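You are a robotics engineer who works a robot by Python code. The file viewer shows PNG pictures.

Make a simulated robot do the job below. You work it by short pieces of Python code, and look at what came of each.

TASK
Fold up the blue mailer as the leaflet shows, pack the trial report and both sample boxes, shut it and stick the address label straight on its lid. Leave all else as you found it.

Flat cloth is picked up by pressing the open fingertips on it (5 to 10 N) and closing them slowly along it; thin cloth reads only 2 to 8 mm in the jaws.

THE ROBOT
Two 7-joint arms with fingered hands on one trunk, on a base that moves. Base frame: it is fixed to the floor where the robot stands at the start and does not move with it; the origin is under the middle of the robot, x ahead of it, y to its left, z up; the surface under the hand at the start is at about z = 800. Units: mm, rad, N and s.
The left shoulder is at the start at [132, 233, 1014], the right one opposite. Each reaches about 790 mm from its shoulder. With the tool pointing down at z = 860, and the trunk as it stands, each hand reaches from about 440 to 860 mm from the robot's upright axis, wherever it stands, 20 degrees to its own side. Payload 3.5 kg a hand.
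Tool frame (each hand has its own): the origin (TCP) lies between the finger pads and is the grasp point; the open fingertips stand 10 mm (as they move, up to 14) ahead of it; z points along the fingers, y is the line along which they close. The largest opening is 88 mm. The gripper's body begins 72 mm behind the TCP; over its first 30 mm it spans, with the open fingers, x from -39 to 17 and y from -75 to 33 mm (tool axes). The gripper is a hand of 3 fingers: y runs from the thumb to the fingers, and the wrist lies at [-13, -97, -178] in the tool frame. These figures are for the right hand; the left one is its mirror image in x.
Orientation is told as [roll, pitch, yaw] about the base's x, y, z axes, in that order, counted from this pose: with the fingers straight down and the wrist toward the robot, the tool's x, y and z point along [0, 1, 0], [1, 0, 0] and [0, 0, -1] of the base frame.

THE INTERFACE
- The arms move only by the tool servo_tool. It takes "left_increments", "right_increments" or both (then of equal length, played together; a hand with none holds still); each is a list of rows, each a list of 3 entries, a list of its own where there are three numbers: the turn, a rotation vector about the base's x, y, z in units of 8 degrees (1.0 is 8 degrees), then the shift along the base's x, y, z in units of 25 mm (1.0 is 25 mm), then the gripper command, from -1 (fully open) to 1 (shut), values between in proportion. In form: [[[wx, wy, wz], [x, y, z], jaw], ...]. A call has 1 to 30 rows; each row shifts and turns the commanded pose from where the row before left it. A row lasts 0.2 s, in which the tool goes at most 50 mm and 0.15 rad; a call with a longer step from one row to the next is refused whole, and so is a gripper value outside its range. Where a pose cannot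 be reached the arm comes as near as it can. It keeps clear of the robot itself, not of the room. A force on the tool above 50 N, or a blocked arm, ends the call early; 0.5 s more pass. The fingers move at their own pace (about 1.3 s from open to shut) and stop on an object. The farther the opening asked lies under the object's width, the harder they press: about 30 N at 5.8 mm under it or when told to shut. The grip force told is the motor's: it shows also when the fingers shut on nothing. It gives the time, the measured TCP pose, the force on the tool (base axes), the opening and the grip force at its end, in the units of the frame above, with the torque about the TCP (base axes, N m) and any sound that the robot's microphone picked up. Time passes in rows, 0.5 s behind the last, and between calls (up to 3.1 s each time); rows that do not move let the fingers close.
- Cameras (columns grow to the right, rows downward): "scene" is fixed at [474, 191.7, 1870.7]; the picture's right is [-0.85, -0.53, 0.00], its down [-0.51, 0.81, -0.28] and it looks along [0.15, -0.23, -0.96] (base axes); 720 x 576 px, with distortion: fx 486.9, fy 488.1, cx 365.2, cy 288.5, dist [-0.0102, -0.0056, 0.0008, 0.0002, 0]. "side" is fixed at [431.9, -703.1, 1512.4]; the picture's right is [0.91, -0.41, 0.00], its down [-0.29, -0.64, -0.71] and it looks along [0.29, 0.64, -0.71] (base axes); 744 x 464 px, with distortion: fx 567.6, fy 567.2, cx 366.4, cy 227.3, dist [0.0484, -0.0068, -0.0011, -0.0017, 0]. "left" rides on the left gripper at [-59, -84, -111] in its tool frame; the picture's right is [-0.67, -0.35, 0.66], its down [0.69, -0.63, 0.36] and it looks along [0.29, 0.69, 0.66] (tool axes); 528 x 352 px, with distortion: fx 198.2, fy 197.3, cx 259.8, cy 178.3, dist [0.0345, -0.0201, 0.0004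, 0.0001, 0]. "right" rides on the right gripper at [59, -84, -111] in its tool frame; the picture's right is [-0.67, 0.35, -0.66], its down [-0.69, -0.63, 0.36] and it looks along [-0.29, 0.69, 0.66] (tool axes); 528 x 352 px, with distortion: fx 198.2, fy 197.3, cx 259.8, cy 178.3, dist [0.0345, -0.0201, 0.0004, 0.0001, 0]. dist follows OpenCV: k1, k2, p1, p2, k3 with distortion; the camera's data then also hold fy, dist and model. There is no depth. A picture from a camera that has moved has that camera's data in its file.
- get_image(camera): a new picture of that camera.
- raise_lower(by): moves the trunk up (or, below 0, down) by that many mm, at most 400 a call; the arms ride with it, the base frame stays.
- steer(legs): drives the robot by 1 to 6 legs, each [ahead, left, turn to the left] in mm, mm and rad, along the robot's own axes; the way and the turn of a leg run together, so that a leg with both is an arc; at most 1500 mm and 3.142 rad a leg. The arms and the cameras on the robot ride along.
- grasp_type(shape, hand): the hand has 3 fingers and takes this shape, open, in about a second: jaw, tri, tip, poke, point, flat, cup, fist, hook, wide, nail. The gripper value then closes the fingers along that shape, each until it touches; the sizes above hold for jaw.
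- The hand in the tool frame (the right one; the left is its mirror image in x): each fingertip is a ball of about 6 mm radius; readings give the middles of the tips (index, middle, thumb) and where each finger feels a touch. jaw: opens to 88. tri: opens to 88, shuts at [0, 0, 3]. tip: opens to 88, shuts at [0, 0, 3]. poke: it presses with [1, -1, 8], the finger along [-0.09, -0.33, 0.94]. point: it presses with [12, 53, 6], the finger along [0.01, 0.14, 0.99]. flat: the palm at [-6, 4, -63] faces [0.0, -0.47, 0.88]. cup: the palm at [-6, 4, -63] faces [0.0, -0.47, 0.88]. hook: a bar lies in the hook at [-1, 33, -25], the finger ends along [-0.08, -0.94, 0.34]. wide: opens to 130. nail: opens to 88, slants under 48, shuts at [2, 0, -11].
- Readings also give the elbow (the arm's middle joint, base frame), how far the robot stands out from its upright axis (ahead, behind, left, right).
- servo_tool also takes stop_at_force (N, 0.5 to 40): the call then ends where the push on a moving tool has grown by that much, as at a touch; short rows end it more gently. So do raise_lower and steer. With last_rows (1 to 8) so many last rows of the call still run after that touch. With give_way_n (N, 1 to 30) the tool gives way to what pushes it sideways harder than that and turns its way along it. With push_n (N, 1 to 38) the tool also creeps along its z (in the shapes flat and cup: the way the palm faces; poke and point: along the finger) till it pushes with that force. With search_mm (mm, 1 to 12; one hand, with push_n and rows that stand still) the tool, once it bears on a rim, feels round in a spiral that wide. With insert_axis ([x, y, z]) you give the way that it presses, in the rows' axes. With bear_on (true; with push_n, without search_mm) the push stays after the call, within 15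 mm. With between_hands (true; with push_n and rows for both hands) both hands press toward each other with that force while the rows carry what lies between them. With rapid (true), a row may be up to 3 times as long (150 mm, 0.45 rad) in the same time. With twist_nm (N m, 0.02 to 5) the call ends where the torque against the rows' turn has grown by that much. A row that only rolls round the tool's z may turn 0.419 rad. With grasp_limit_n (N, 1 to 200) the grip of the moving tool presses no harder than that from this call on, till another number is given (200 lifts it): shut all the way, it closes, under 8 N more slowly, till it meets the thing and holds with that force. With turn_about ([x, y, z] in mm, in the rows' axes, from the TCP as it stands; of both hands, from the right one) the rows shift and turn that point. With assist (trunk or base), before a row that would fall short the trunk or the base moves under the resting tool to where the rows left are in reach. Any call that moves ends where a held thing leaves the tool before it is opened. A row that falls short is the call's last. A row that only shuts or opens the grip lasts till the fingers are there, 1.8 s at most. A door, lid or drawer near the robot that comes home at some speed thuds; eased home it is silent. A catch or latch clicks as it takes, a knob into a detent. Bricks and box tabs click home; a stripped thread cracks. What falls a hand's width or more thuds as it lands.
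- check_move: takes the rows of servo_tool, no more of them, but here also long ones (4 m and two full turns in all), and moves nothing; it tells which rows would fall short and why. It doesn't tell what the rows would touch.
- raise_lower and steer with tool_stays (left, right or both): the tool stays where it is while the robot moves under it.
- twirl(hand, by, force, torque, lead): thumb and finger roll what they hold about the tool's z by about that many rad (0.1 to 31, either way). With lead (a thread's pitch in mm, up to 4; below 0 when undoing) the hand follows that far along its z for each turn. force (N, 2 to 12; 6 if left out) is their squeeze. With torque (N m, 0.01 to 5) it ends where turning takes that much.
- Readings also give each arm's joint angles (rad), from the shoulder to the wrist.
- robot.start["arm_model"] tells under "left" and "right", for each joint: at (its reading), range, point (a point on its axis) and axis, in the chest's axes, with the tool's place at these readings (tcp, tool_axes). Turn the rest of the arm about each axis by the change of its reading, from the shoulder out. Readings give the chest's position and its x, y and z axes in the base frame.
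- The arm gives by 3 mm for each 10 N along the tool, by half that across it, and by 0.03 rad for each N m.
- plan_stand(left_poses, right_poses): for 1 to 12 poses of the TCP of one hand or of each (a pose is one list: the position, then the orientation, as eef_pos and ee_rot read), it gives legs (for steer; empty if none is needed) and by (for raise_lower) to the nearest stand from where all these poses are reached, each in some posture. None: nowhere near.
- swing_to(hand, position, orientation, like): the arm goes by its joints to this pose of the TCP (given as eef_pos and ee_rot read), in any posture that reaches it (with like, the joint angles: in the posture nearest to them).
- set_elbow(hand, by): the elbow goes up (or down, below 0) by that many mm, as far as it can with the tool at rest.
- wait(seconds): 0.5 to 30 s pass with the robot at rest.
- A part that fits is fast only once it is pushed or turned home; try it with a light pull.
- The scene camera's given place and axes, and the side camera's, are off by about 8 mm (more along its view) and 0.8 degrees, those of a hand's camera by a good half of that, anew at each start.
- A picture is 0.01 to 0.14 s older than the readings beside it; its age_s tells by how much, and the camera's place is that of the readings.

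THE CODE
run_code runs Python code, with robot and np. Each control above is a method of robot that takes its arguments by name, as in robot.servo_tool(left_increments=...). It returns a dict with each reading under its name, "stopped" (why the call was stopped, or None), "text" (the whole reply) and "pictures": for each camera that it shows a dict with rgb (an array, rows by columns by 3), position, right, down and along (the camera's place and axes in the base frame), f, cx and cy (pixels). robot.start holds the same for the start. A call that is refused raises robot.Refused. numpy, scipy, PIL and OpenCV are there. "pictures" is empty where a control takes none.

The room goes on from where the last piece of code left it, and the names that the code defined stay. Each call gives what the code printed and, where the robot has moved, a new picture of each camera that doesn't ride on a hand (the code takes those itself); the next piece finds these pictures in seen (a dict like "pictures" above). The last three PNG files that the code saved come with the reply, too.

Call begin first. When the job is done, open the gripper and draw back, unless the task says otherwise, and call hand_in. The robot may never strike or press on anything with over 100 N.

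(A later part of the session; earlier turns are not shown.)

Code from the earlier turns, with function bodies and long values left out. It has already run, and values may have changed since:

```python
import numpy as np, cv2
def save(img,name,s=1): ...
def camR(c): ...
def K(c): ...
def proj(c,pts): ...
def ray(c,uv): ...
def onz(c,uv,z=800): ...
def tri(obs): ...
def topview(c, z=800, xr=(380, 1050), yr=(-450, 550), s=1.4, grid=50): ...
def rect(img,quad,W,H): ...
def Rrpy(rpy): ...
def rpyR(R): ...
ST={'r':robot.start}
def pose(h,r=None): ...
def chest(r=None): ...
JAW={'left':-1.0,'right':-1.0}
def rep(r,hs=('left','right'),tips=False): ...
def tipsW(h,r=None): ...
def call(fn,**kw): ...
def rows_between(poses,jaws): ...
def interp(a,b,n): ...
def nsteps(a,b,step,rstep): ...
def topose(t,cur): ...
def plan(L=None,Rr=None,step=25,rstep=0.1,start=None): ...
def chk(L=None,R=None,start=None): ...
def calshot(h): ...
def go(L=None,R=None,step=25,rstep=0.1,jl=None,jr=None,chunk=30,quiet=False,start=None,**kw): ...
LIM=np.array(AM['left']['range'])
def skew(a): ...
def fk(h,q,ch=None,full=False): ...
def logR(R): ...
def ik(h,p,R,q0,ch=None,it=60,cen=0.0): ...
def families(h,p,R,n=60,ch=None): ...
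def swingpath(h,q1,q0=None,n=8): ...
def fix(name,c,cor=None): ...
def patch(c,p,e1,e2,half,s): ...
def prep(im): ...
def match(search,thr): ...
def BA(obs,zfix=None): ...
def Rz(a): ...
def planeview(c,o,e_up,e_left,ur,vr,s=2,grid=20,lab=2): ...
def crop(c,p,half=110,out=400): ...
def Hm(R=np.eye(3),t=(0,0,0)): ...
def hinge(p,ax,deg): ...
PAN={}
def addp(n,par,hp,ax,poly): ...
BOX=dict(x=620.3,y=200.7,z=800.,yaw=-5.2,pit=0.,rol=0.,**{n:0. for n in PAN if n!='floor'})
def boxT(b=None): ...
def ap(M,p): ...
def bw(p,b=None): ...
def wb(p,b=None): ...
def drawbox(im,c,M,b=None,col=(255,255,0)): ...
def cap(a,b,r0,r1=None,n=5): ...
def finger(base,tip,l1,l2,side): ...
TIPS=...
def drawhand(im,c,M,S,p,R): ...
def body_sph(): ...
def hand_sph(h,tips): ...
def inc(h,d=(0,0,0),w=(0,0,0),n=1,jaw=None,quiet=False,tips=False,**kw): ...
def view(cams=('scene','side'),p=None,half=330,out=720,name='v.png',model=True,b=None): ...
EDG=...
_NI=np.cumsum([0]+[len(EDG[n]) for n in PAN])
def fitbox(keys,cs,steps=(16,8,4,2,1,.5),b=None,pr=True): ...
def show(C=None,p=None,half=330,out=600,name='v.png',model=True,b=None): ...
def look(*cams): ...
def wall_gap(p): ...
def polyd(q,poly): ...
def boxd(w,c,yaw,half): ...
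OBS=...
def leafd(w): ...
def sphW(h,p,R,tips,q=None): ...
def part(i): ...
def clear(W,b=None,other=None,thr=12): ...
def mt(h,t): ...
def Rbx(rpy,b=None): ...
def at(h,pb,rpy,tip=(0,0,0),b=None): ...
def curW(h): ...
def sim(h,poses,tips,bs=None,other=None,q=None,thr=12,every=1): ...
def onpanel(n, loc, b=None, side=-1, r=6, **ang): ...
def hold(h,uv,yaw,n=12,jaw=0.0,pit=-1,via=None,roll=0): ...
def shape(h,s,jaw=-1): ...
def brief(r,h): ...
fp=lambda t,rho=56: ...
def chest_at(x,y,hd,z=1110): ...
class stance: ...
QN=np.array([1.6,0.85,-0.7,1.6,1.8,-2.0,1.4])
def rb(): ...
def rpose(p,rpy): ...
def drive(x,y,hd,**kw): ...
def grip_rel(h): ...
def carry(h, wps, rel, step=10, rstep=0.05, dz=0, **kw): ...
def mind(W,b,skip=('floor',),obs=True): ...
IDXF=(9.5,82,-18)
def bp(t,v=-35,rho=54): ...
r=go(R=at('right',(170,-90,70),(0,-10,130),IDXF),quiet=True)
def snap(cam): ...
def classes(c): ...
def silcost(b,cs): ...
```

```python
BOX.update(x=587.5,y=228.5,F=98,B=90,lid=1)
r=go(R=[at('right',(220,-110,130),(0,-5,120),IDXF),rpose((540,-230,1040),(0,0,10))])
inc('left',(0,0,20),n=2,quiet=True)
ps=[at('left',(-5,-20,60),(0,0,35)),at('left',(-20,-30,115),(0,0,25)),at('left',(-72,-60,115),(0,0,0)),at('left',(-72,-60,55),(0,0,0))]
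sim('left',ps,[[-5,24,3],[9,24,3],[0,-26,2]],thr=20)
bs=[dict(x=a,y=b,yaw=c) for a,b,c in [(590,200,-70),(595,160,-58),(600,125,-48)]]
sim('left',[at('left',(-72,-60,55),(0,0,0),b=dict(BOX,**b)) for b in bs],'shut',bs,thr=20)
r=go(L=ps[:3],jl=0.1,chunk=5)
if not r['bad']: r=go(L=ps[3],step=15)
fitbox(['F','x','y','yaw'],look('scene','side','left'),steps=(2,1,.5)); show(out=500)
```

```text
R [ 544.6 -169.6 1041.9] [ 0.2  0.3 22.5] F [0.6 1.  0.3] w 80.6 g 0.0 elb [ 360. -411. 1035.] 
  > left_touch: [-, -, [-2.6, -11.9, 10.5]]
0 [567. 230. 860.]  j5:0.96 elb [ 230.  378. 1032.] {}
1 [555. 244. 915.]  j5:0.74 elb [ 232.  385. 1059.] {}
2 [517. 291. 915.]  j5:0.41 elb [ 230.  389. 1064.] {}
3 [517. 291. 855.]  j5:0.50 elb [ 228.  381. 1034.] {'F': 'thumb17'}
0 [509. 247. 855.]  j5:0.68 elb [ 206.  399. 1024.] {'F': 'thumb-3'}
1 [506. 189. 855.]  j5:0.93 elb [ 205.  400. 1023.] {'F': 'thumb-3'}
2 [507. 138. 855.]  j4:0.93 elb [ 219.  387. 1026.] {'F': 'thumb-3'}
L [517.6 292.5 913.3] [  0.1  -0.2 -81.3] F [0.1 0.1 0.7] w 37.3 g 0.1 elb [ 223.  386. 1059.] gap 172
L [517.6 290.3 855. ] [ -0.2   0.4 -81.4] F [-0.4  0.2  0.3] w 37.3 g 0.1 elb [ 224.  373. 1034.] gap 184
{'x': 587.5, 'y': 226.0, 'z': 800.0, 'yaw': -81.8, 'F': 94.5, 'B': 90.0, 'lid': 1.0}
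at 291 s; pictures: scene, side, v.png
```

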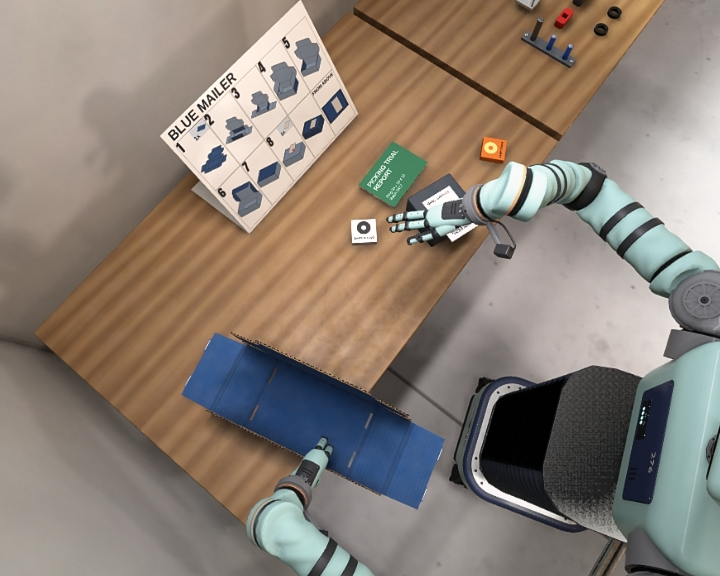

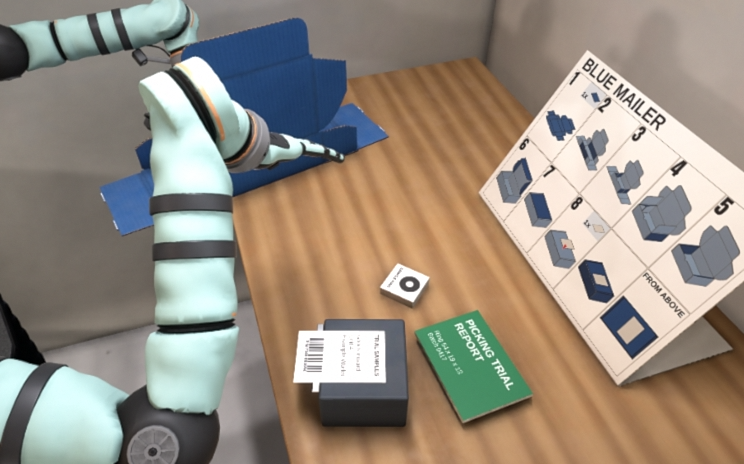

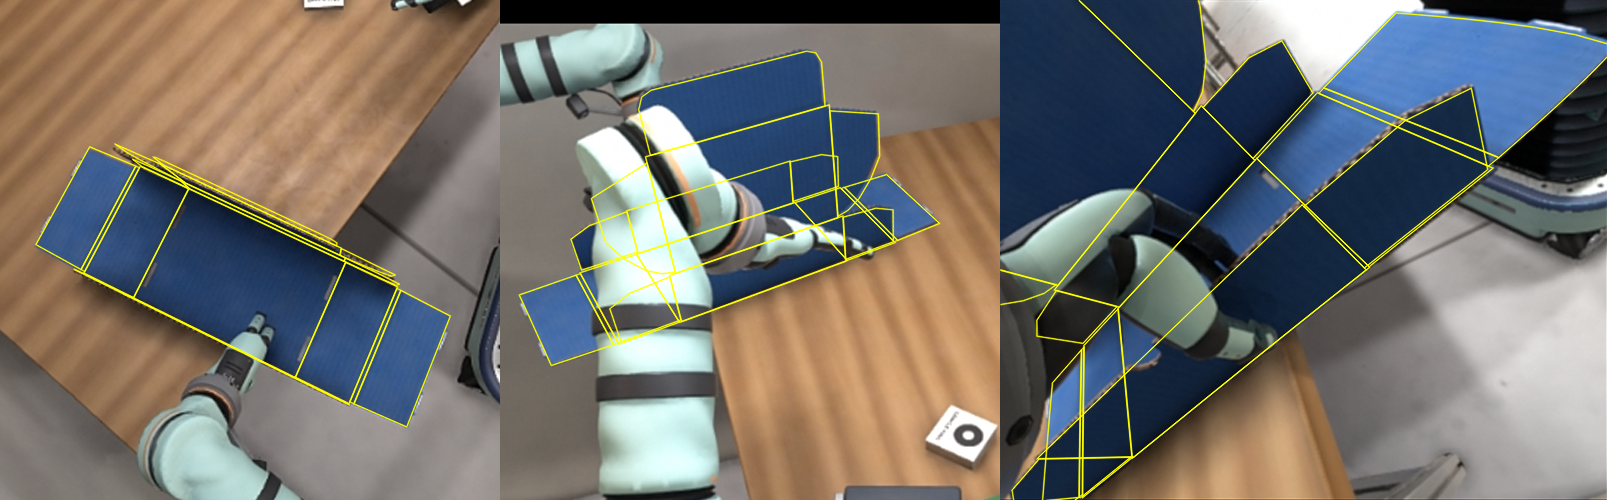

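```python
go(L=at('left',(-76,-60,55),(0,0,0)),quiet=True)
r=inc('left',n=2,jaw=1,grasp_limit_n=25,tips=True)
REL=grip_rel('left'); print(REL[0])
carry('left',[(590,200,-70),(595,160,-58),(598,125,-46)],REL)
inc('left',n=2,jaw=0.1,quiet=True); inc('left',(0,0,65),n=4,quiet=True)
fitbox(['x','y','yaw'],look('scene','side','left'));fitbox(['x','y','yaw','F','B','lid'],ST['C'],steps=(2,1,.5)); show(out=500)
```

```text
L [517.5 292.2 854.9] [ -0.1  -0.2 -81.8] F [0.8 0.6 0.1] w 0.1 g 25.6 elb [ 224.  374. 1035.] gap 184
   tips [[512.5, 287.8, 851.0], [528.1, 288.4, 851.3], [516.9, 297.3, 853.3]]
  > left_touch: [[-5.5, 1.5, 3.0], [10.2, 0.8, 2.7], [-0.4, -1.9, 1.9]]
[-75.52228904 -59.82327188  54.9       ]
L [500.4 136.7 854. ] [  0.2   0.1 -46.1] F [ 0.1 -0.8 -0.3] w 0.1 g 25.2 elb [ 208.  387. 1018.] gap 172
  > left_touch: [[-4.8, 0.3, 3.6], [12.1, 0.9, 3.5], [-0.1, -2.1, 2.8]]
expect [595.9 123.7 -46.1]
{'x': 596.9, 'y': 120.7, 'z': 800.0, 'yaw': -48.6, 'F': 94.5, 'B': 90.0, 'lid': 1.0}
{'x': 595.4, 'y': 121.7, 'z': 800.0, 'yaw': -48.5, 'F': 115.5, 'B': 88.0, 'lid': 1.5}
at 302 s; pictures: scene, side, v.png
```

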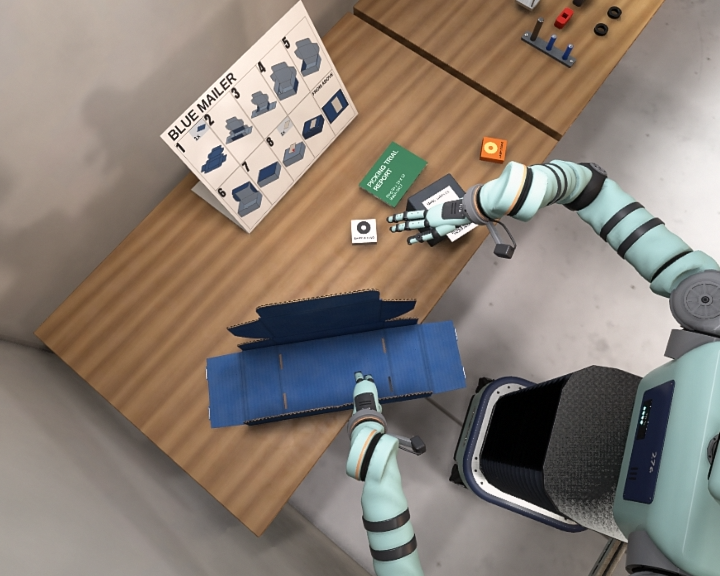

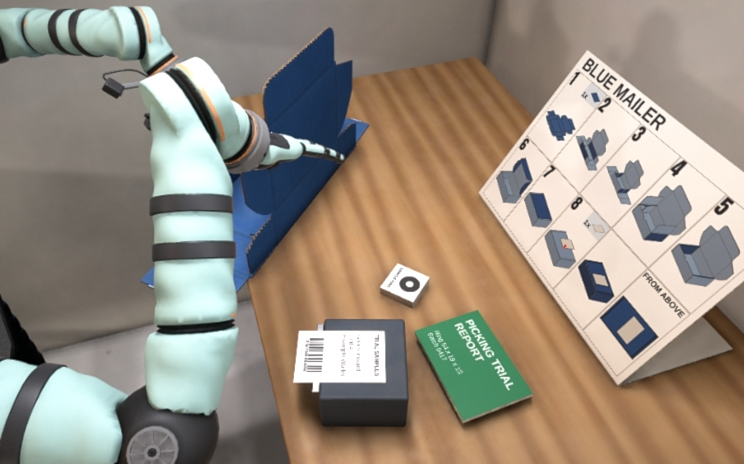

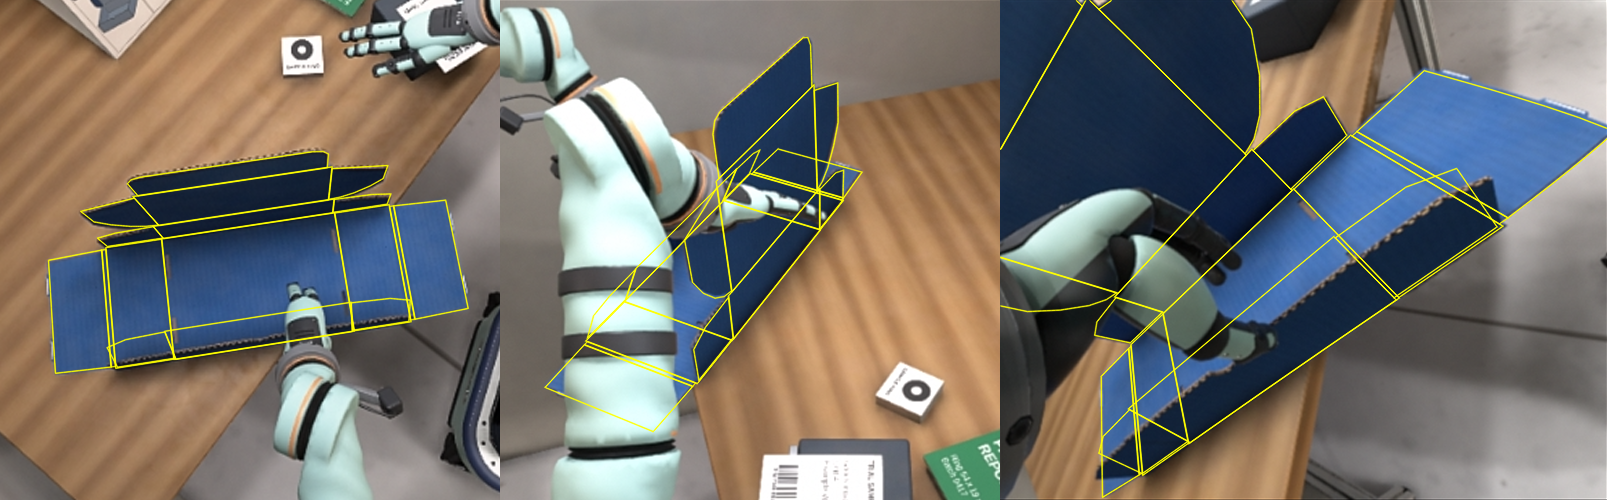

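```python
CUT={'F':[2],'B':[],'lid':[],'floor':[],'tuck':[0,1,2,3,4,5,6]}
for c_ in 'lr':
    CUT['eF'+c_]=CUT['eB'+c_]=[0,1,2,3]; CUT['S'+c_]=[1,3]; CUT['P'+c_]=[]; CUT['I'+c_]=[1,2,3]; CUT['D'+c_]=[0,1,2,3,4,5]
_SEG={n:np.concatenate([[k]*max(2,int(np.linalg.norm(a-b)/25)+1) for k,(a,b) in enumerate(zip(p['poly'],np.roll(p['poly'],-1,0)))]) for n,p in PAN.items()}
_PN=list(PAN); _CEN={n:PAN[n]['poly'].mean(0) for n in PAN}
def render(b,c,T=None):
    T=T or boxT(b); W=classes(c)[0]; m=np.zeros(W.shape,np.uint8)
    sg={n:np.sign((c['position']-T[n][:3,3])@T[n][:3,2]-1.5) for n in PAN}
    w=np.vstack([ap(T[n],EDG[n]+[0,0,1.5*s*sg[n]]) for s in(1,-1) for n in PAN])
    d=w-c['position']; ok=(d@c['along'])>0.42*np.linalg.norm(d,axis=1)
    uv=((proj(c,w)*2+0.5)*16).clip(-2e5,2e5).astype(np.int32); N=_NI[-1]
    cen=[ap(T[n],_CEN[n]) for n in _PN]
    key=[np.linalg.norm((q-c['position'])*[1,1,1])+(1e4 if q[2]<b['z']+8 else 0) for q in cen]
    for i in np.argsort(key)[::-1]:
        n=_PN[i]; a=uv[_NI[i]:_NI[i+1]]; a2=uv[N+_NI[i]:N+_NI[i+1]]; o=ok[_NI[i]:_NI[i+1]]
        if o.sum()<3: continue
        k=np.where(np.isin(_SEG[n],CUT[n])&o&np.roll(o,-1))[0]; k1=(k+1)%len(a)
        for q in np.stack([a[k],a[k1],a2[k1],a2[k]],1): cv2.fillConvexPoly(m,q,0,cv2.LINE_8,4)
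        cv2.fillPoly(m,[a[o]],255,cv2.LINE_8,4)
    return m
def silcost(b,cs):
    T=boxT(b); tot=0
    for c in cs:
        m=render(b,c,T); sc=(np.linalg.norm(T['floor'][:3,3]-c['position'])/c['f']/2)**2
        tot+=cv2.mean(classes(c)[0],m)[0]*cv2.countNonZero(m)*sc
    return tot
def scan(k,lo,hi,st=1.5,C=None):
    cs=list((C or ST['C']).values()); a=np.arange(lo,hi+.1,st); v=np.array([silcost(dict(BOX,**{k:x}),cs) for x in a])
    BOX[k]=float(a[v.argmin()]); print(k,BOX[k],'depth %.0f'%(np.median(v)-v.min()),end='; ')
scan('F',80,110,1); fitbox(['x','y','yaw','F','B','lid'],ST['C'],steps=(1,.5)); show(out=500)
```

```text
F 94.0 depth 3980; {'x': 594.9, 'y': 121.7, 'z': 800.0, 'yaw': -48.3, 'F': 94.0, 'B': 88.0, 'lid': 1.5}
at 302 s; pictures: v.png
```

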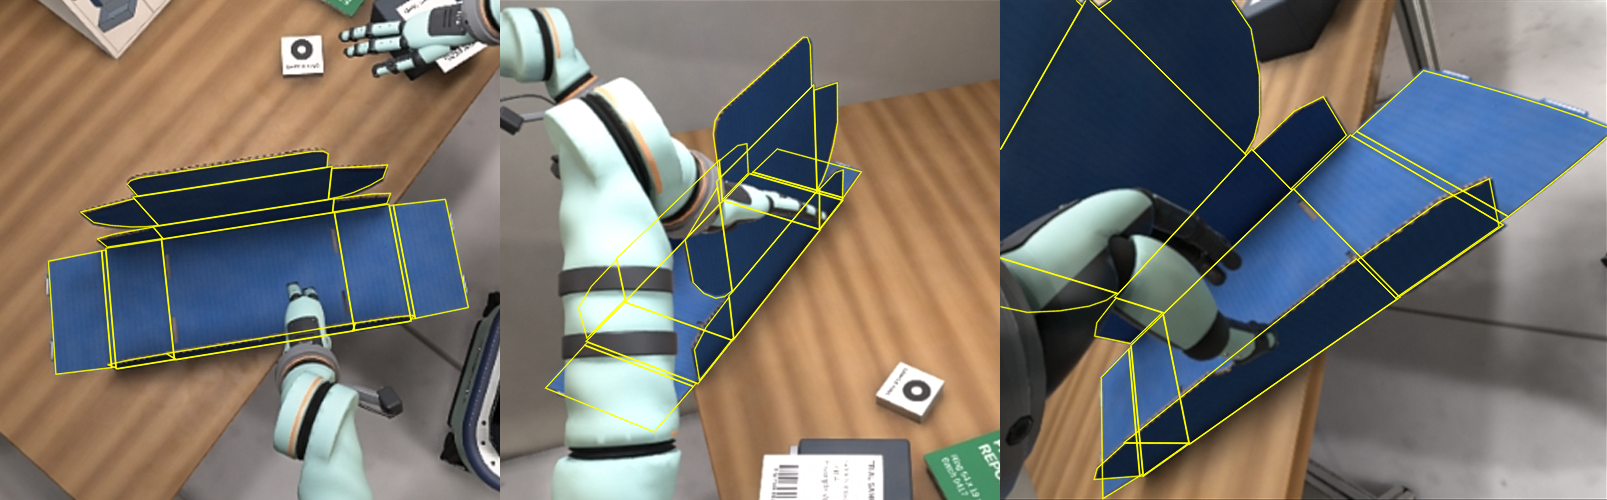

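```python
def pushangle(n,W,b=None,hi=175,lo=-10):
    b=b or BOX
    for a in np.arange(hi,lo,-1.):
        T=boxT(dict(b,**{n:a}))
        if (polyd(ap(np.linalg.inv(T[n]),W[:,:3]),PAN[n]['poly'])-W[:,3]).min()<0: return a+1
TIPS['flat']=[[9.5,82,-18],[-9,87,-13],[35.5,48,-39]]; MIDF=(-9,87,-13); FT=(0,85,-15.5)
def earp(h,n,t,yaws,rho=56,ht=42,pit=0):
    s=1 if n[2]=='l' else -1; tt=1 if n[1]=='B' else -1
    return at(h,onpanel(n,(tt*(81+ht),s*(118+rho)),**{n:t}),(0,pit,np.interp(t,[0,90,135],yaws)),FT)
qL,WL=sim('left',[at('left',(0,40,12),(0,-1,10))],'open',thr=20)
print('wall'); sim('right',[at('right',(u,-98,w),(0,0,125),FT) for u,w in((-40,110),(-55,58),(-100,48))],'flat',[dict(F=94),dict(F=94),dict(F=58)],WL,thr=15,q=QN)
ts=[-20,0,45,90,132]
for n,yaws in(('eBr',(135,100,80)),('eFr',(55,85,105))):
    ps=[earp('right',n,t,yaws) for t in ts]; print(n,[pushangle(n,sphW('right',p,R,'flat')) for p,R in ps])
    sim('right',ps,'flat',[{n:max(t,0),'eBr':max(t,0) if n=='eBr' else 95} for t in ts],WL,thr=15,q=QN)
```

```text
0 [625. 148. 812.]  j4:0.79 elb [ 276.  287. 1012.] {'floor': 'mid1', 'B': 'mid15', 'table': 'mid4'}
wall
0 [476.   4. 894.]  j4:0.69 elb [ 364. -341.  967.] {'Dr': 'wrist7'}
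1 [466.  15. 842.]  j4:0.71 elb [ 345. -334.  934.] {'F': 'idx8', 'eFr': 'thumb9'}
2 [436.  48. 832.]  j4:0.69 elb [ 342. -310.  924.] {'F': 'idx-3', 'eFr': 'idx5'}
eBr [None, np.float64(5.0), np.float64(46.0), np.float64(95.0), np.float64(140.0)]
0 [ 537. -156.  827.]  j4:0.93 elb [ 317. -422.  951.] {'eBr': 'idx14'}
1 [ 520. -146.  828.]  j4:0.85 elb [ 312. -425.  947.] {'eBr': 'idx-5'}
2 [ 475. -102.  829.]  j4:0.55 elb [ 299. -430.  935.] {'eBr': 'idx-0'}
3 [466. -48. 830.]  j4:0.48 elb [ 315. -387.  922.] {'eBr': 'mid-4'}
4 [483.  -9. 830.]  j4:0.58 elb [ 329. -332.  913.] {'eBr': 'mid-7'}
eFr [None, np.float64(9.0), np.float64(51.0), np.float64(92.0), np.float64(135.0)]
0 [316.  78. 830.]  j7:0.02 elb [ 388. -178. 1044.] {'eFr': 'mid10'}
1 [324.  60. 828.]  j7:0.03 elb [ 393. -197. 1042.] {'eFr': 'mid-6'}
2 [365.  15. 826.]  j4:0.30 elb [ 394. -296. 1018.] {'eFr': 'mid-6'}
3 [418.   4. 824.]  j4:0.39 elb [ 390. -347. 1034.] {'eFr': 'mid-1'}
4 [461.  18. 825.]  j4:0.60 elb [ 394. -351. 1053.] {'eFr': 'idx-2'}
at 302 s; pictures: none, as the robot has not moved
```

```python
hold('left',(0,40),10,n=22,jaw=-0.8,via=[at('left',(-15,0,125),(0,-1,10)),at('left',(-5,40,110),(0,-1,10))])
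wp=lambda u,w,v=-98: at('right',(u,v,w),(0,0,122),FT)
ps=[wp(-10,170,-200),wp(-35,90,-130),wp(-55,58)]
sim('right',ps,'flat',None,curW('left'),thr=20)
r=go(R=ps,step=20); 
if not r['bad']:
    for u,w in((-76,58),(-88,56),(-101,51)):
        r=go(R=wp(u,w),step=6,quiet=True); print(u,brief(r,'right'))
    look('scene','left','right'); scan('F',45,80,2)
    r=go(R=[wp(-80,58),wp(-50,60)],step=8,quiet=True)
look('scene','side','left','right'); scan('F',75,100,1); fitbox(['x','y','yaw','F'],ST['C'],steps=(1,.5)); show(out=450)
```

```text
L [625.8 148.  810.7] [  0.2  -1.5 -38.3] F [ 1.1  1.6 21.7] w 80.4 g 0.1 elb [ 272.  277. 1015.] gap 279
   tips [[658.6, 115.9, 808.4], [666.8, 128.4, 809.2], [589.9, 177.3, 807.7]]
  > left_touch: [-, [7.7, 45.7, 9.6], [0.1, -47.9, 6.6]]
0 [415. -86. 954.]  j4:0.31 elb [ 326. -376.  933.] {}
1 [451. -20. 874.]  j4:0.57 elb [ 294. -294.  876.] {}
2 [461.  16. 842.]  j2:0.60 elb [ 282. -260.  867.] {'F': 'idx8', 'eFr': 'thumb7'}
R [460.2  16.8 839.8] [ 0.1  0.1 73.7] F [-0.6  1.1 -0.3] w 80.6 g 0.1 elb [ 283. -264.  869.] 
  > left_touch: [[-4.7, 42.4, 8.5], [7.2, 45.9, 9.2], [0.2, -49.1, 6.9]]
-76 F [-0.1  1.1 -0.8] 
-88 F [ 1.6 -0.3  0.8]  [[13.5, 88.0, -19.8], -, -]
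-101 F [ 1.3 -0.2  0. ]  [[13.1, 86.3, -19.1], -, -]
F 59.0 depth 5041; F 75.0 depth 16665; {'x': 594.9, 'y': 124.2, 'z': 800.0, 'yaw': -48.0, 'F': 76.0, 'B': 88.0, 'lid': 1.5}
at 318 s; pictures: scene, side, v.png
```

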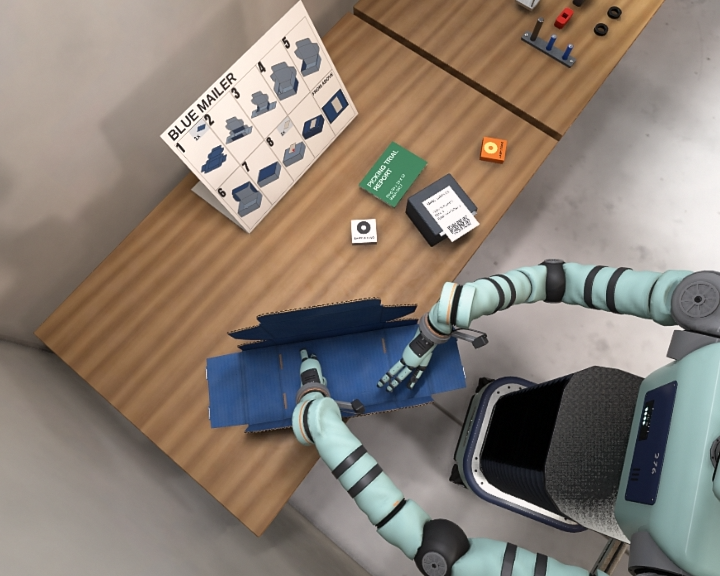

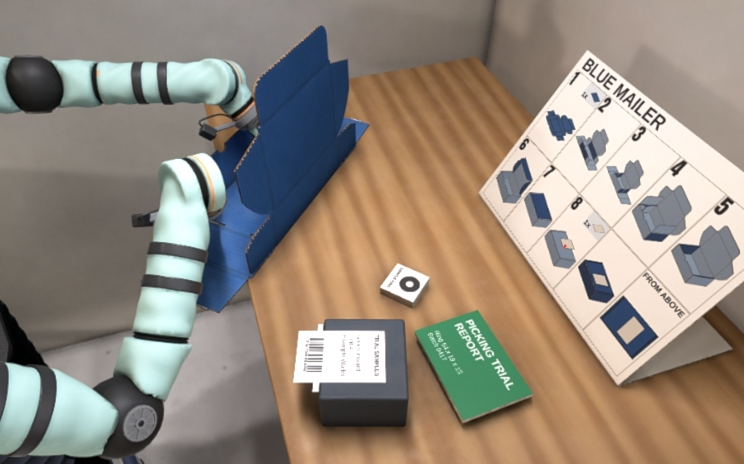

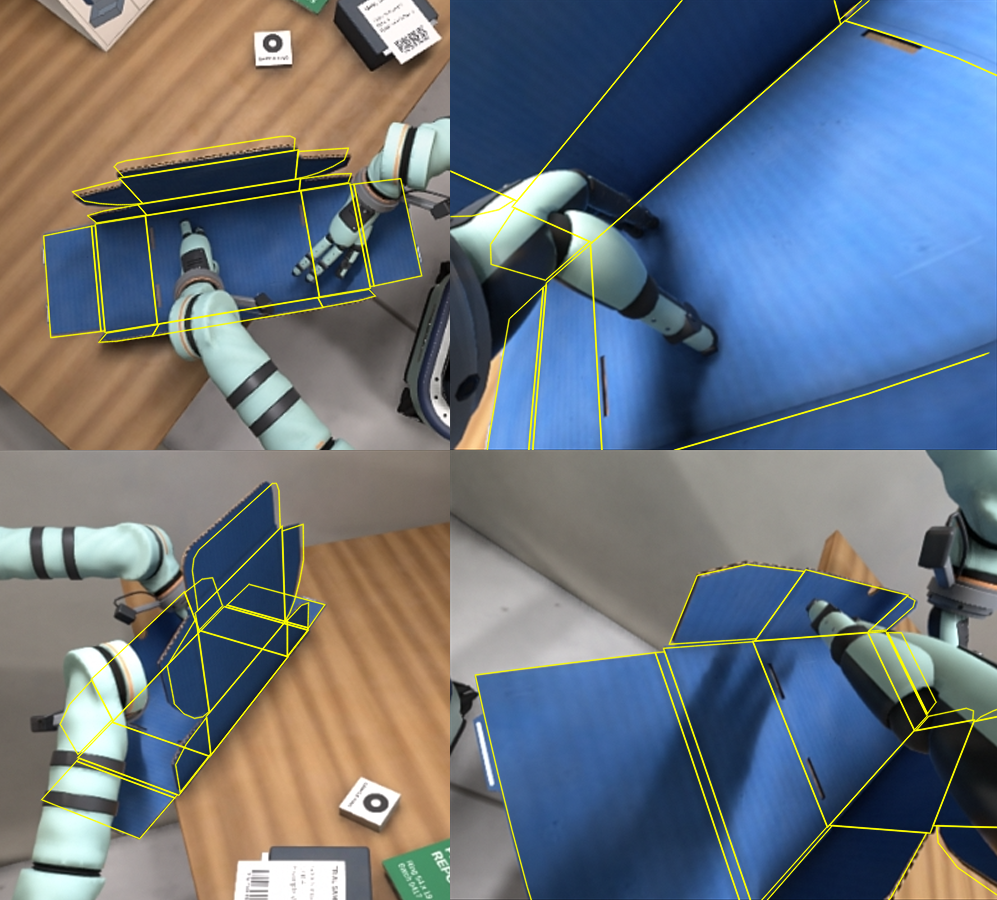

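```python
BOX['F']=74; fitbox(['x','y','yaw','F','B','lid'],ST['C'],steps=(2,1,.5))
qL,WL=sim('left',[at('left',(22,25,12),(0,-3,5))],[[-4,10,3],[9,10,3],[0,-12,2]],[dict(F=130)],thr=25)
def fp(t,v=-80,rho=54): return at('right',onpanel('F',(-81-rho,v),F=t),(0,0,62),MIDF)
ts=[55,75,100,128]
ps=[fp(t) for t in ts]; print([pushangle('F',sphW('right',p,R,'flat'),hi=135) for p,R in ps])
pre=[wp(-50,105),at('right',(-118,-85,105),(0,0,70),MIDF)]
sim('right',pre+ps,'flat',[dict(F=74)]*3+[dict(F=t) for t in ts[1:]],WL,thr=25)
chk(R=pre+ps)
```

```text
{'x': 595.9, 'y': 124.2, 'z': 800.0, 'yaw': -48.0, 'F': 75.0, 'B': 90.0, 'lid': 2.5}
0 [629. 125. 812.]  j4:0.66 elb [ 280.  261. 1014.] {'floor': 'thumb0', 'F': 'thumb15', 'B': 'mid10', 'table': 'thumb3'}
[np.float64(62.0), np.float64(76.0), np.float64(100.0), np.float64(128.0)]
0 [466.  14. 890.]  j4:0.69 elb [ 324. -281.  904.] {'Dr': 'wrist13', 'OTHER': 'mid20'}
1 [370. 131. 892.]  j2:0.26 elb [ 264. -142.  892.] {'OTHER': 'cam18'}
2 [371. 146. 828.]  j2:0.32 elb [ 272. -153.  891.] {'F': 'mid16', 'eFr': 'mid25', 'OTHER': 'cam13'}
3 [381. 134. 839.]  j2:0.35 elb [ 277. -160.  891.] {'F': 'mid-1', 'eFr': 'mid17', 'OTHER': 'cam16'}
4 [397. 117. 843.]  j2:0.40 elb [ 285. -174.  891.] {'F': 'mid0', 'eFr': 'mid23'}
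5 [414.  98. 836.]  j2:0.47 elb [ 294. -195.  890.] {'F': 'mid0'}
every row is in reach
right fingertips at the last pose, as now bent (base frame): [[490.0, 129.0, 856.0], [502.0, 112.0, 851.0], [451.0, 144.0, 875.0]]
at 318 s; pictures: scene, side
```

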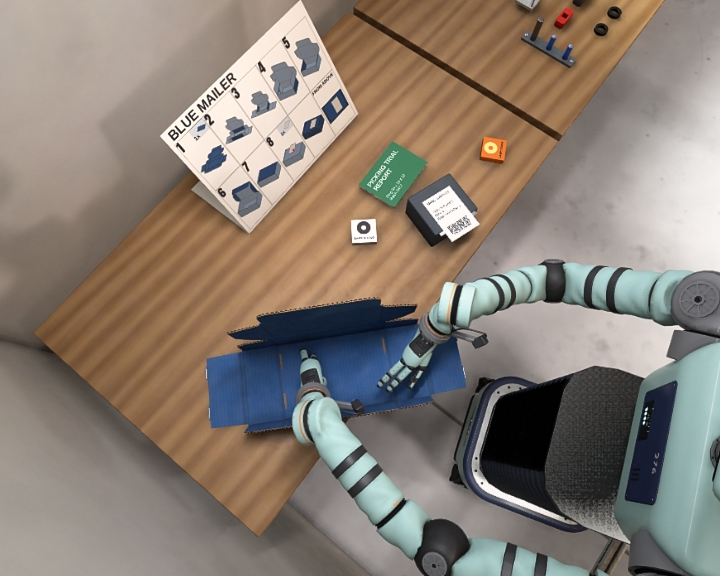

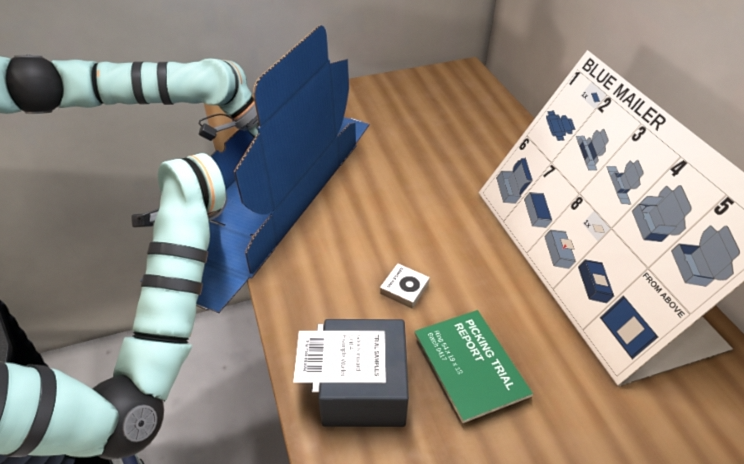

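```python
go(R=[wp(-30,110,-130),at('right',(-10,-150,170),(0,0,90))],quiet=True)
inc('left',(0,0,30),n=2,quiet=True)
go(L=[at('left',(-5,40,125),(0,0,10)),at('left',(-150,70,150),(0,0,15))],chunk=5)
shape('left','flat'); shape('right','jaw')
qR,WR=sim('right',[at('right',(0,-60,130),(0,-1,72)),at('right',(15,10,110),(0,-1,72)),at('right',(15,10,12),(0,-1,72))],'open',[dict(F=75),dict(F=75),dict(F=130)],curW('left'),thr=20)
def fp(t,v=28,rho=54): return at('left',onpanel('F',(-81-rho,v),F=t),(0,0,15),MIDF)
ps=[fp(t) for t in (55,75,100,128)]; print([pushangle('F',sphW('left',p,R,'flat'),hi=135) for p,R in ps])
sim('left',ps,'flat',[dict(F=t) for t in (75,75,100,128)],WR,thr=25)
```

```text
L [547.  279.9 948.2] [ -0.1  -0.2 -33.3] F [0.2 0.4 0.1] w 79.6 g 0.0 elb [ 199.  415. 1073.] gap 144
0 [551.  84. 930.]  j2:0.61 elb [ 363. -199.  969.] {}
1 [613. 120. 910.]  j2:0.54 elb [ 371. -162. 1012.] {'tuck': 'arm16', 'Dr': 'arm14'}
2 [613. 120. 812.]  j2:0.51 elb [ 355. -163.  978.] {'floor': 'mid1', 'lid': 'arm20', 'Dr': 'arm3', 'table': 'mid4'}
[np.float64(59.0), np.float64(77.0), np.float64(100.0), np.float64(128.0)]
0 [460. 271. 828.]  j4:0.77 elb [ 123.  451. 1012.] {'F': 'idx17'}
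1 [470. 259. 839.]  j4:0.78 elb [ 137.  445. 1014.] {'F': 'idx-1'}
2 [486. 242. 843.]  j4:0.82 elb [ 155.  434. 1012.] {'F': 'mid0'}
3 [503. 223. 836.]  j4:0.89 elb [ 174.  418. 1005.] {'F': 'mid0', 'OTHER': 'thumb25'}
at 328 s; pictures: scene, side
```

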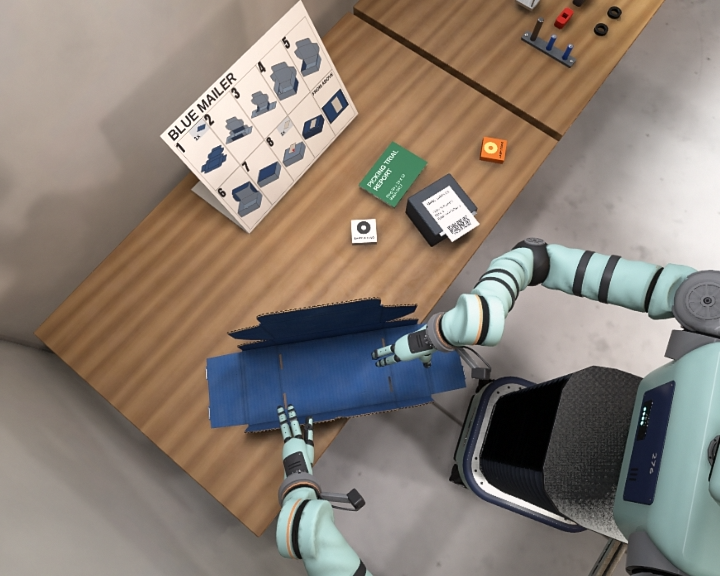

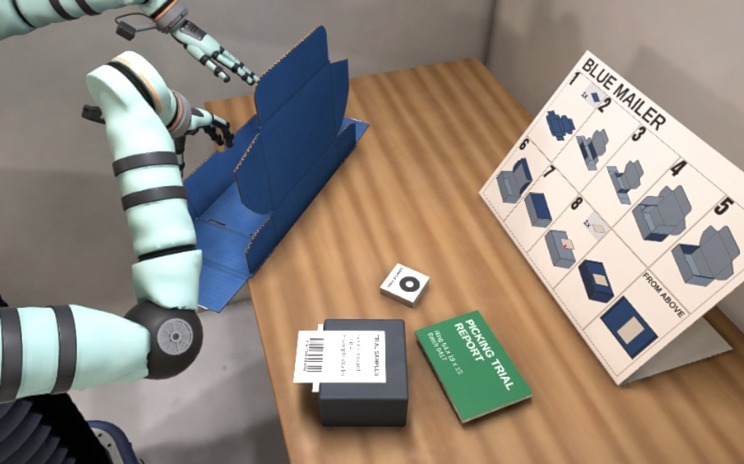

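```python
GAPMIN=105
def go(L=None,R=None,step=25,rstep=0.1,jl=None,jr=None,chunk=30,quiet=False,start=None,**kw):
    if jl is not None: JAW['left']=jl
    if jr is not None: JAW['right']=jr
    path=plan(L,R,step,rstep,start)
    rows={h:rows_between(p,[JAW[h]]*(len(p)-1)) for h,p in path.items()}
    n=len(next(iter(rows.values())))
    if 'left' in rows and wall_gap(ST['r']['left_elbow'])<170: chunk=min(chunk,4)
    for i in range(0,n,chunk):
        g0=wall_gap(ST['r']['left_elbow'])
        r=call('servo_tool',**{h+'_increments':rows[h][i:i+chunk] for h in rows},**kw)
        g=wall_gap(r['left_elbow']); r['bad']=bool(r['stopped']) or 'out of reach' in r['text']
        if g<GAPMIN and g<g0-2: print('ELBOW NEAR WALL'); r['bad']=True
        if r['bad']: break
    if not quiet or r['bad']: rep(r,tuple(rows))
    return r
hold('right',(12,5),64,n=22,jaw=-0.8,via=[at('right',(0,-60,130),(0,-1,68)),at('right',(12,5,110),(0,-1,64))])
print(clear(curW('right'),dict(BOX,F=128),thr=20))
def fp(t,v=24,rho=54): return at('left',onpanel('F',(-81-rho,v),F=t),(0,0,28),MIDF)
r=go(L=[at('left',(-125,24,105),(0,0,28),MIDF),fp(55)],chunk=4)
if not r['bad']:
    for ts in [(75,90,105),(115,125)]:
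        r=go(L=[fp(t) for t in ts],step=7,quiet=True); print(ts,brief(r,'left'))
    look('scene','left','right'); scan('F',110,135,1)
    r=go(L=[fp(t) for t in (110,95,80,66)],step=8,quiet=True)
look('scene','side','left','right'); scan('F',75,100,1); fitbox(['x','y','yaw','F','B'],ST['C'],steps=(1,.5)); show(out=450)
```

```text
R [607.5 119.3 810.2] [-0.1 -1.4 16.2] F [ 0.1 -1.  22.8] w 78.5 g 0.0 elb [ 354. -160.  989.] 
   tips [[648.8, 136.2, 806.3], [653.7, 122.0, 808.6], [562.8, 106.0, 807.3]]
  > right_touch: [-, [-7.9, 47.3, 9.0], [2.3, -52.1, 7.1]]
{'floor': 'idx-3', 'F': 'thumb15', 'Dr': 'arm15', 'table': 'idx0'}
L [451.8 248.7 827.5] [  0.    0.  -20.3] F [ 0.4 -0.4 -0.3] w 80.7 g 0.0 elb [ 123.  449. 1019.] gap 114
  > right_touch: [-, [-8.0, 48.4, 9.7], [3.5, -52.6, 7.1]]
(75, 90, 105) F [-1.3  0.1  1.1]  [[-13.5, 86.1, -18.9], -, -]
(115, 125) F [-2.4 -0.6  1.1]  [[-11.9, 87.6, -20.8], [6.8, 92.9, -14.5], -]
F 125.0 depth 263; F 89.0 depth 6413; {'x': 597.4, 'y': 123.7, 'z': 800.0, 'yaw': -48.5, 'F': 88.5, 'B': 90.0, 'lid': 2.5}
at 347 s; pictures: scene, side, v.png
```

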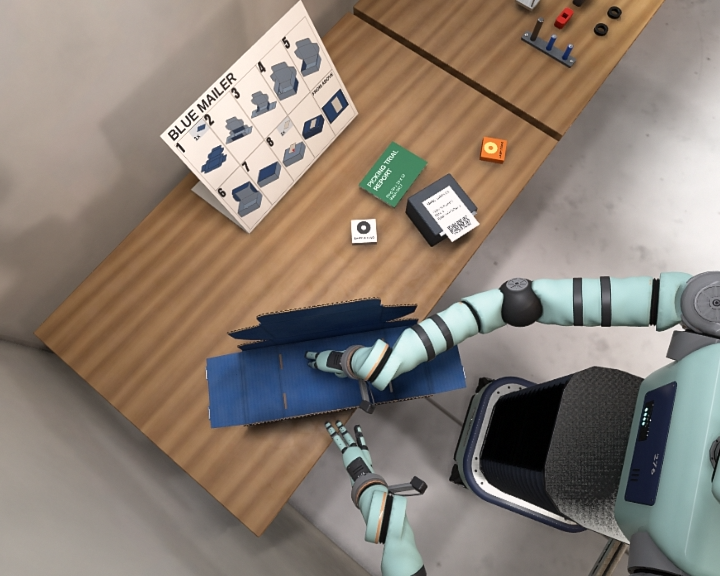

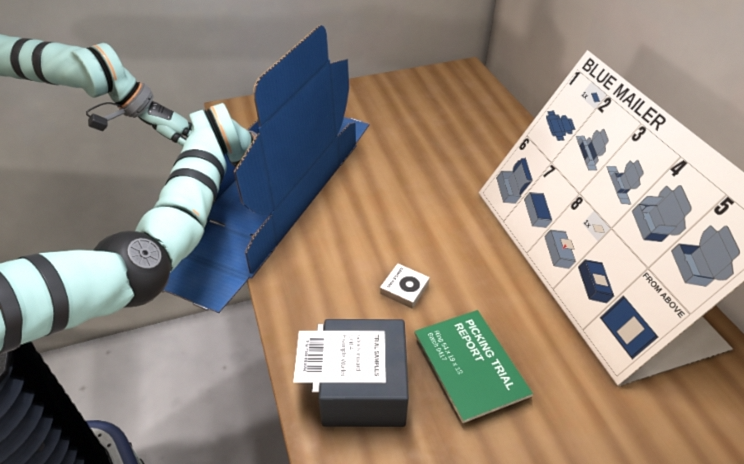

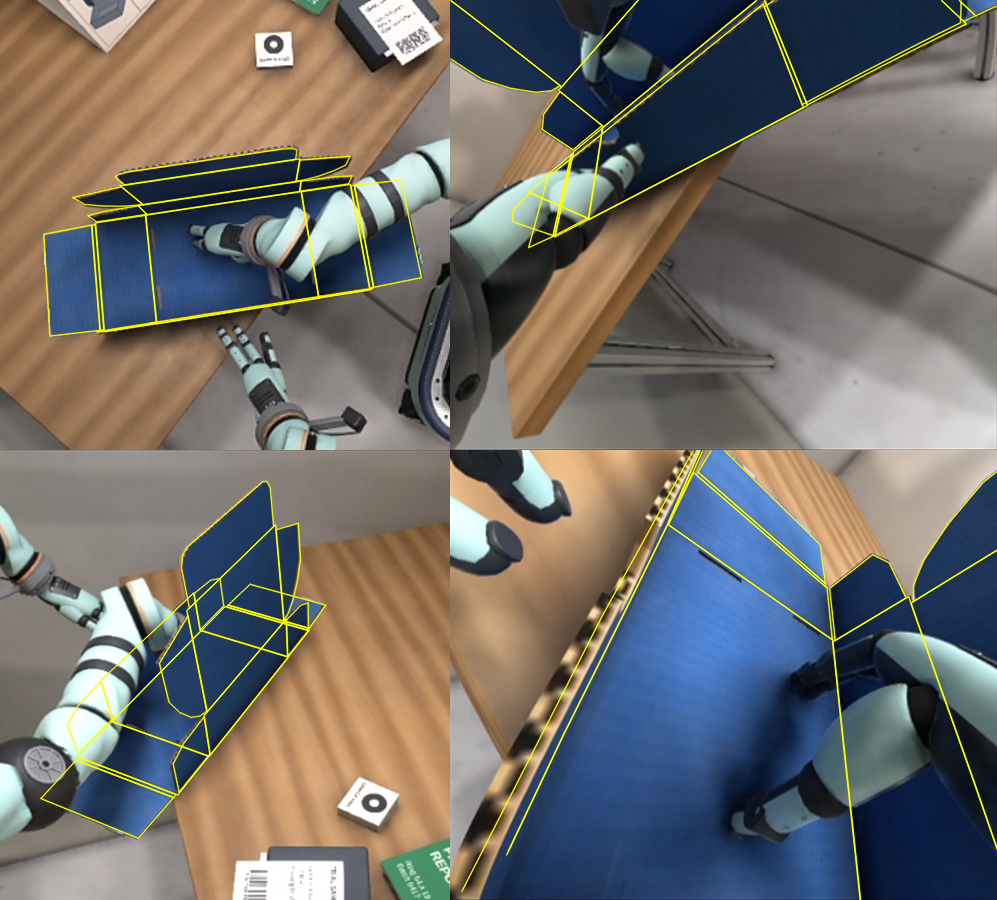

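```python
inc('right',(0,0,30),n=2,quiet=True)
go(R=[at('right',(5,-20,125),(0,0,68)),at('right',(20,-230,190),(0,0,85))],quiet=True)
go(L=[at('left',(-110,40,130),(0,0,20),MIDF),at('left',(-100,50,140),(0,0,10))],quiet=True)
shape('left','jaw'); shape('right','flat')
hold('left',(0,45),3,n=20,jaw=-0.8,via=[at('left',(-3,45,115),(0,-1,3))])
YB=(135,100,82)
pre=[at('right',(40,-235,130),(0,0,105),FT),at('right',(105,-225,70),(0,0,130),FT),earp('right','eBr',-22,YB)]
sim('right',pre,'flat',None,curW('left'),thr=25)
```

```text
L [632.7 152.4 810.5] [  0.2  -1.5 -45.5] F [-1.6  1.8 21. ] w 77.1 g 0.2 elb [ 284.  250. 1031.] gap 305
   tips [[660.9, 115.7, 808.7], [670.2, 127.2, 808.8], [599.5, 186.3, 807.4]]
  > left_touch: [-, [7.9, 46.0, 9.2], [-1.7, -51.7, 5.9]]
0 [ 401. -133.  914.]  j4:0.12 elb [ 270. -401.  887.] {}
1 [ 486. -188.  854.]  j6:0.62 elb [ 265. -383.  874.] {}
2 [ 539. -153.  828.]  j6:0.63 elb [ 298. -327.  882.] {'eBr': 'idx16'}
at 365 s; pictures: scene, side
```

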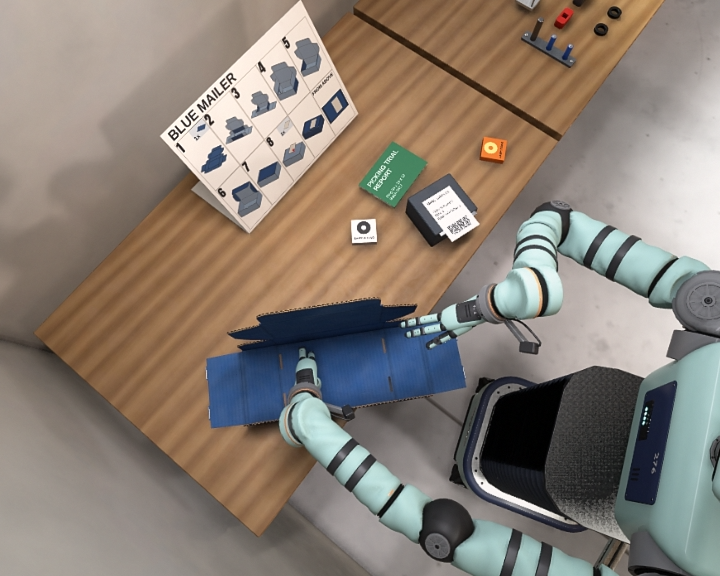

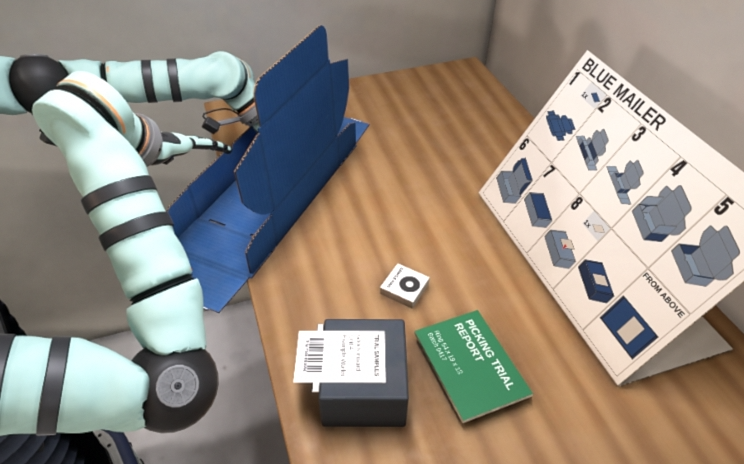

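```python
OBS['label']=(np.array([545,-295,876.]),-23.5,np.array([45,42,3.]))
def pathclear(h,wps,tips=None,other='cur',b=None,thr=15,q=None,start=None):
    tips=ST['r'][h+'_fingertips'] if tips is None else tips
    o='left' if h=='right' else 'right'; Wo=curW(o) if isinstance(other,str) else other
    path=plan(**{'L' if h=='left' else 'Rr':wps},step=15,rstep=0.1,start=start and {h:start})[h]; q=np.array(ST['r'][h+'_joint angles']) if q is None else q
    out={}; jm=(9,0); gap=1e9; fail=0
    import re
    for i,(p,R) in enumerate(path):
        q,e,pts=ik(h,p,R,q,cen=0.3); fail+=e>3e-3; m=np.minimum(q-LIM[:,0],LIM[:,1]-q); jm=min(jm,(round(m.min(),2),m.argmin()+1)); gap=min(gap,wall_gap(pts[3]))
        for k,v in clear(sphW(h,p,R,tips,q),b,Wo,thr).items():
            d=int(re.search(r'-?\d+',v).group())
            if k not in out or d<out[k][0]: out[k]=(d,re.sub(r'-?\d+','',v),'%d/%d'%(i,len(path)-1))
    print(h,'path:',out,'joint',(float(jm[0]),int(jm[1])),'IKFAIL' if fail else '','gap %.0f'%gap if h=='left' else ''); return out
pre=[at('right',(45,-205,165),(0,0,95),FT),at('right',(105,-225,80),(0,0,125),FT),earp('right','eBr',-22,YB)]
o=pathclear('right',pre)
if all(v[0]>3 for v in o.values()):
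    r=go(R=pre,step=20)
    for ts in [(0,15,30,45),(60,75,90),(102,114,125)]:
        if r['bad']: break
        r=go(R=[earp('right','eBr',t,YB) for t in ts],step=8,quiet=True); print(ts,brief(r,'right'))
    look('scene','left','right'); scan('eBr',100,150,1.5)
    r=go(R=[earp('right','eBr',t,YB) for t in (110,95,80,65)],step=10,quiet=True)
    look('scene','side','left','right'); scan('eBr',60,115,1.5); fitbox(['x','y','yaw','B','eBr'],ST['C'],steps=(1,.5)); show(out=450)
```

```text
right path: {'eBr': (15, 'idx', '19/21')} joint (0.15, 4)  
R [ 540.9 -149.5  827. ] [-0.1  0.3 86.7] F [0.5 0.4 0.1] w 80.8 g 0.1 elb [ 298. -318.  887.] 
  > left_touch: [-, [8.0, 46.8, 10.4], [-1.5, -50.1, 6.9]]
(0, 15, 30, 45) F [ 2.5 -2.3  1.2]  [-, [-6.9, 94.3, -13.6], -]
(60, 75, 90) F [-0.7 -0.3  0.1]  [-, [-11.4, 97.4, -20.3], -]
(102, 114, 125) F [-1.  -0.1  0.1]  [-, [-11.8, 92.8, -12.0], -]
eBr 133.0 depth 448; eBr 88.5 depth 383; {'x': 595.4, 'y': 123.7, 'z': 800.0, 'yaw': -48.5, 'F': 88.5, 'B': 83.0, 'lid': 2.5, 'eBr': 91.0}
at 379 s; pictures: scene, side, v.png
```

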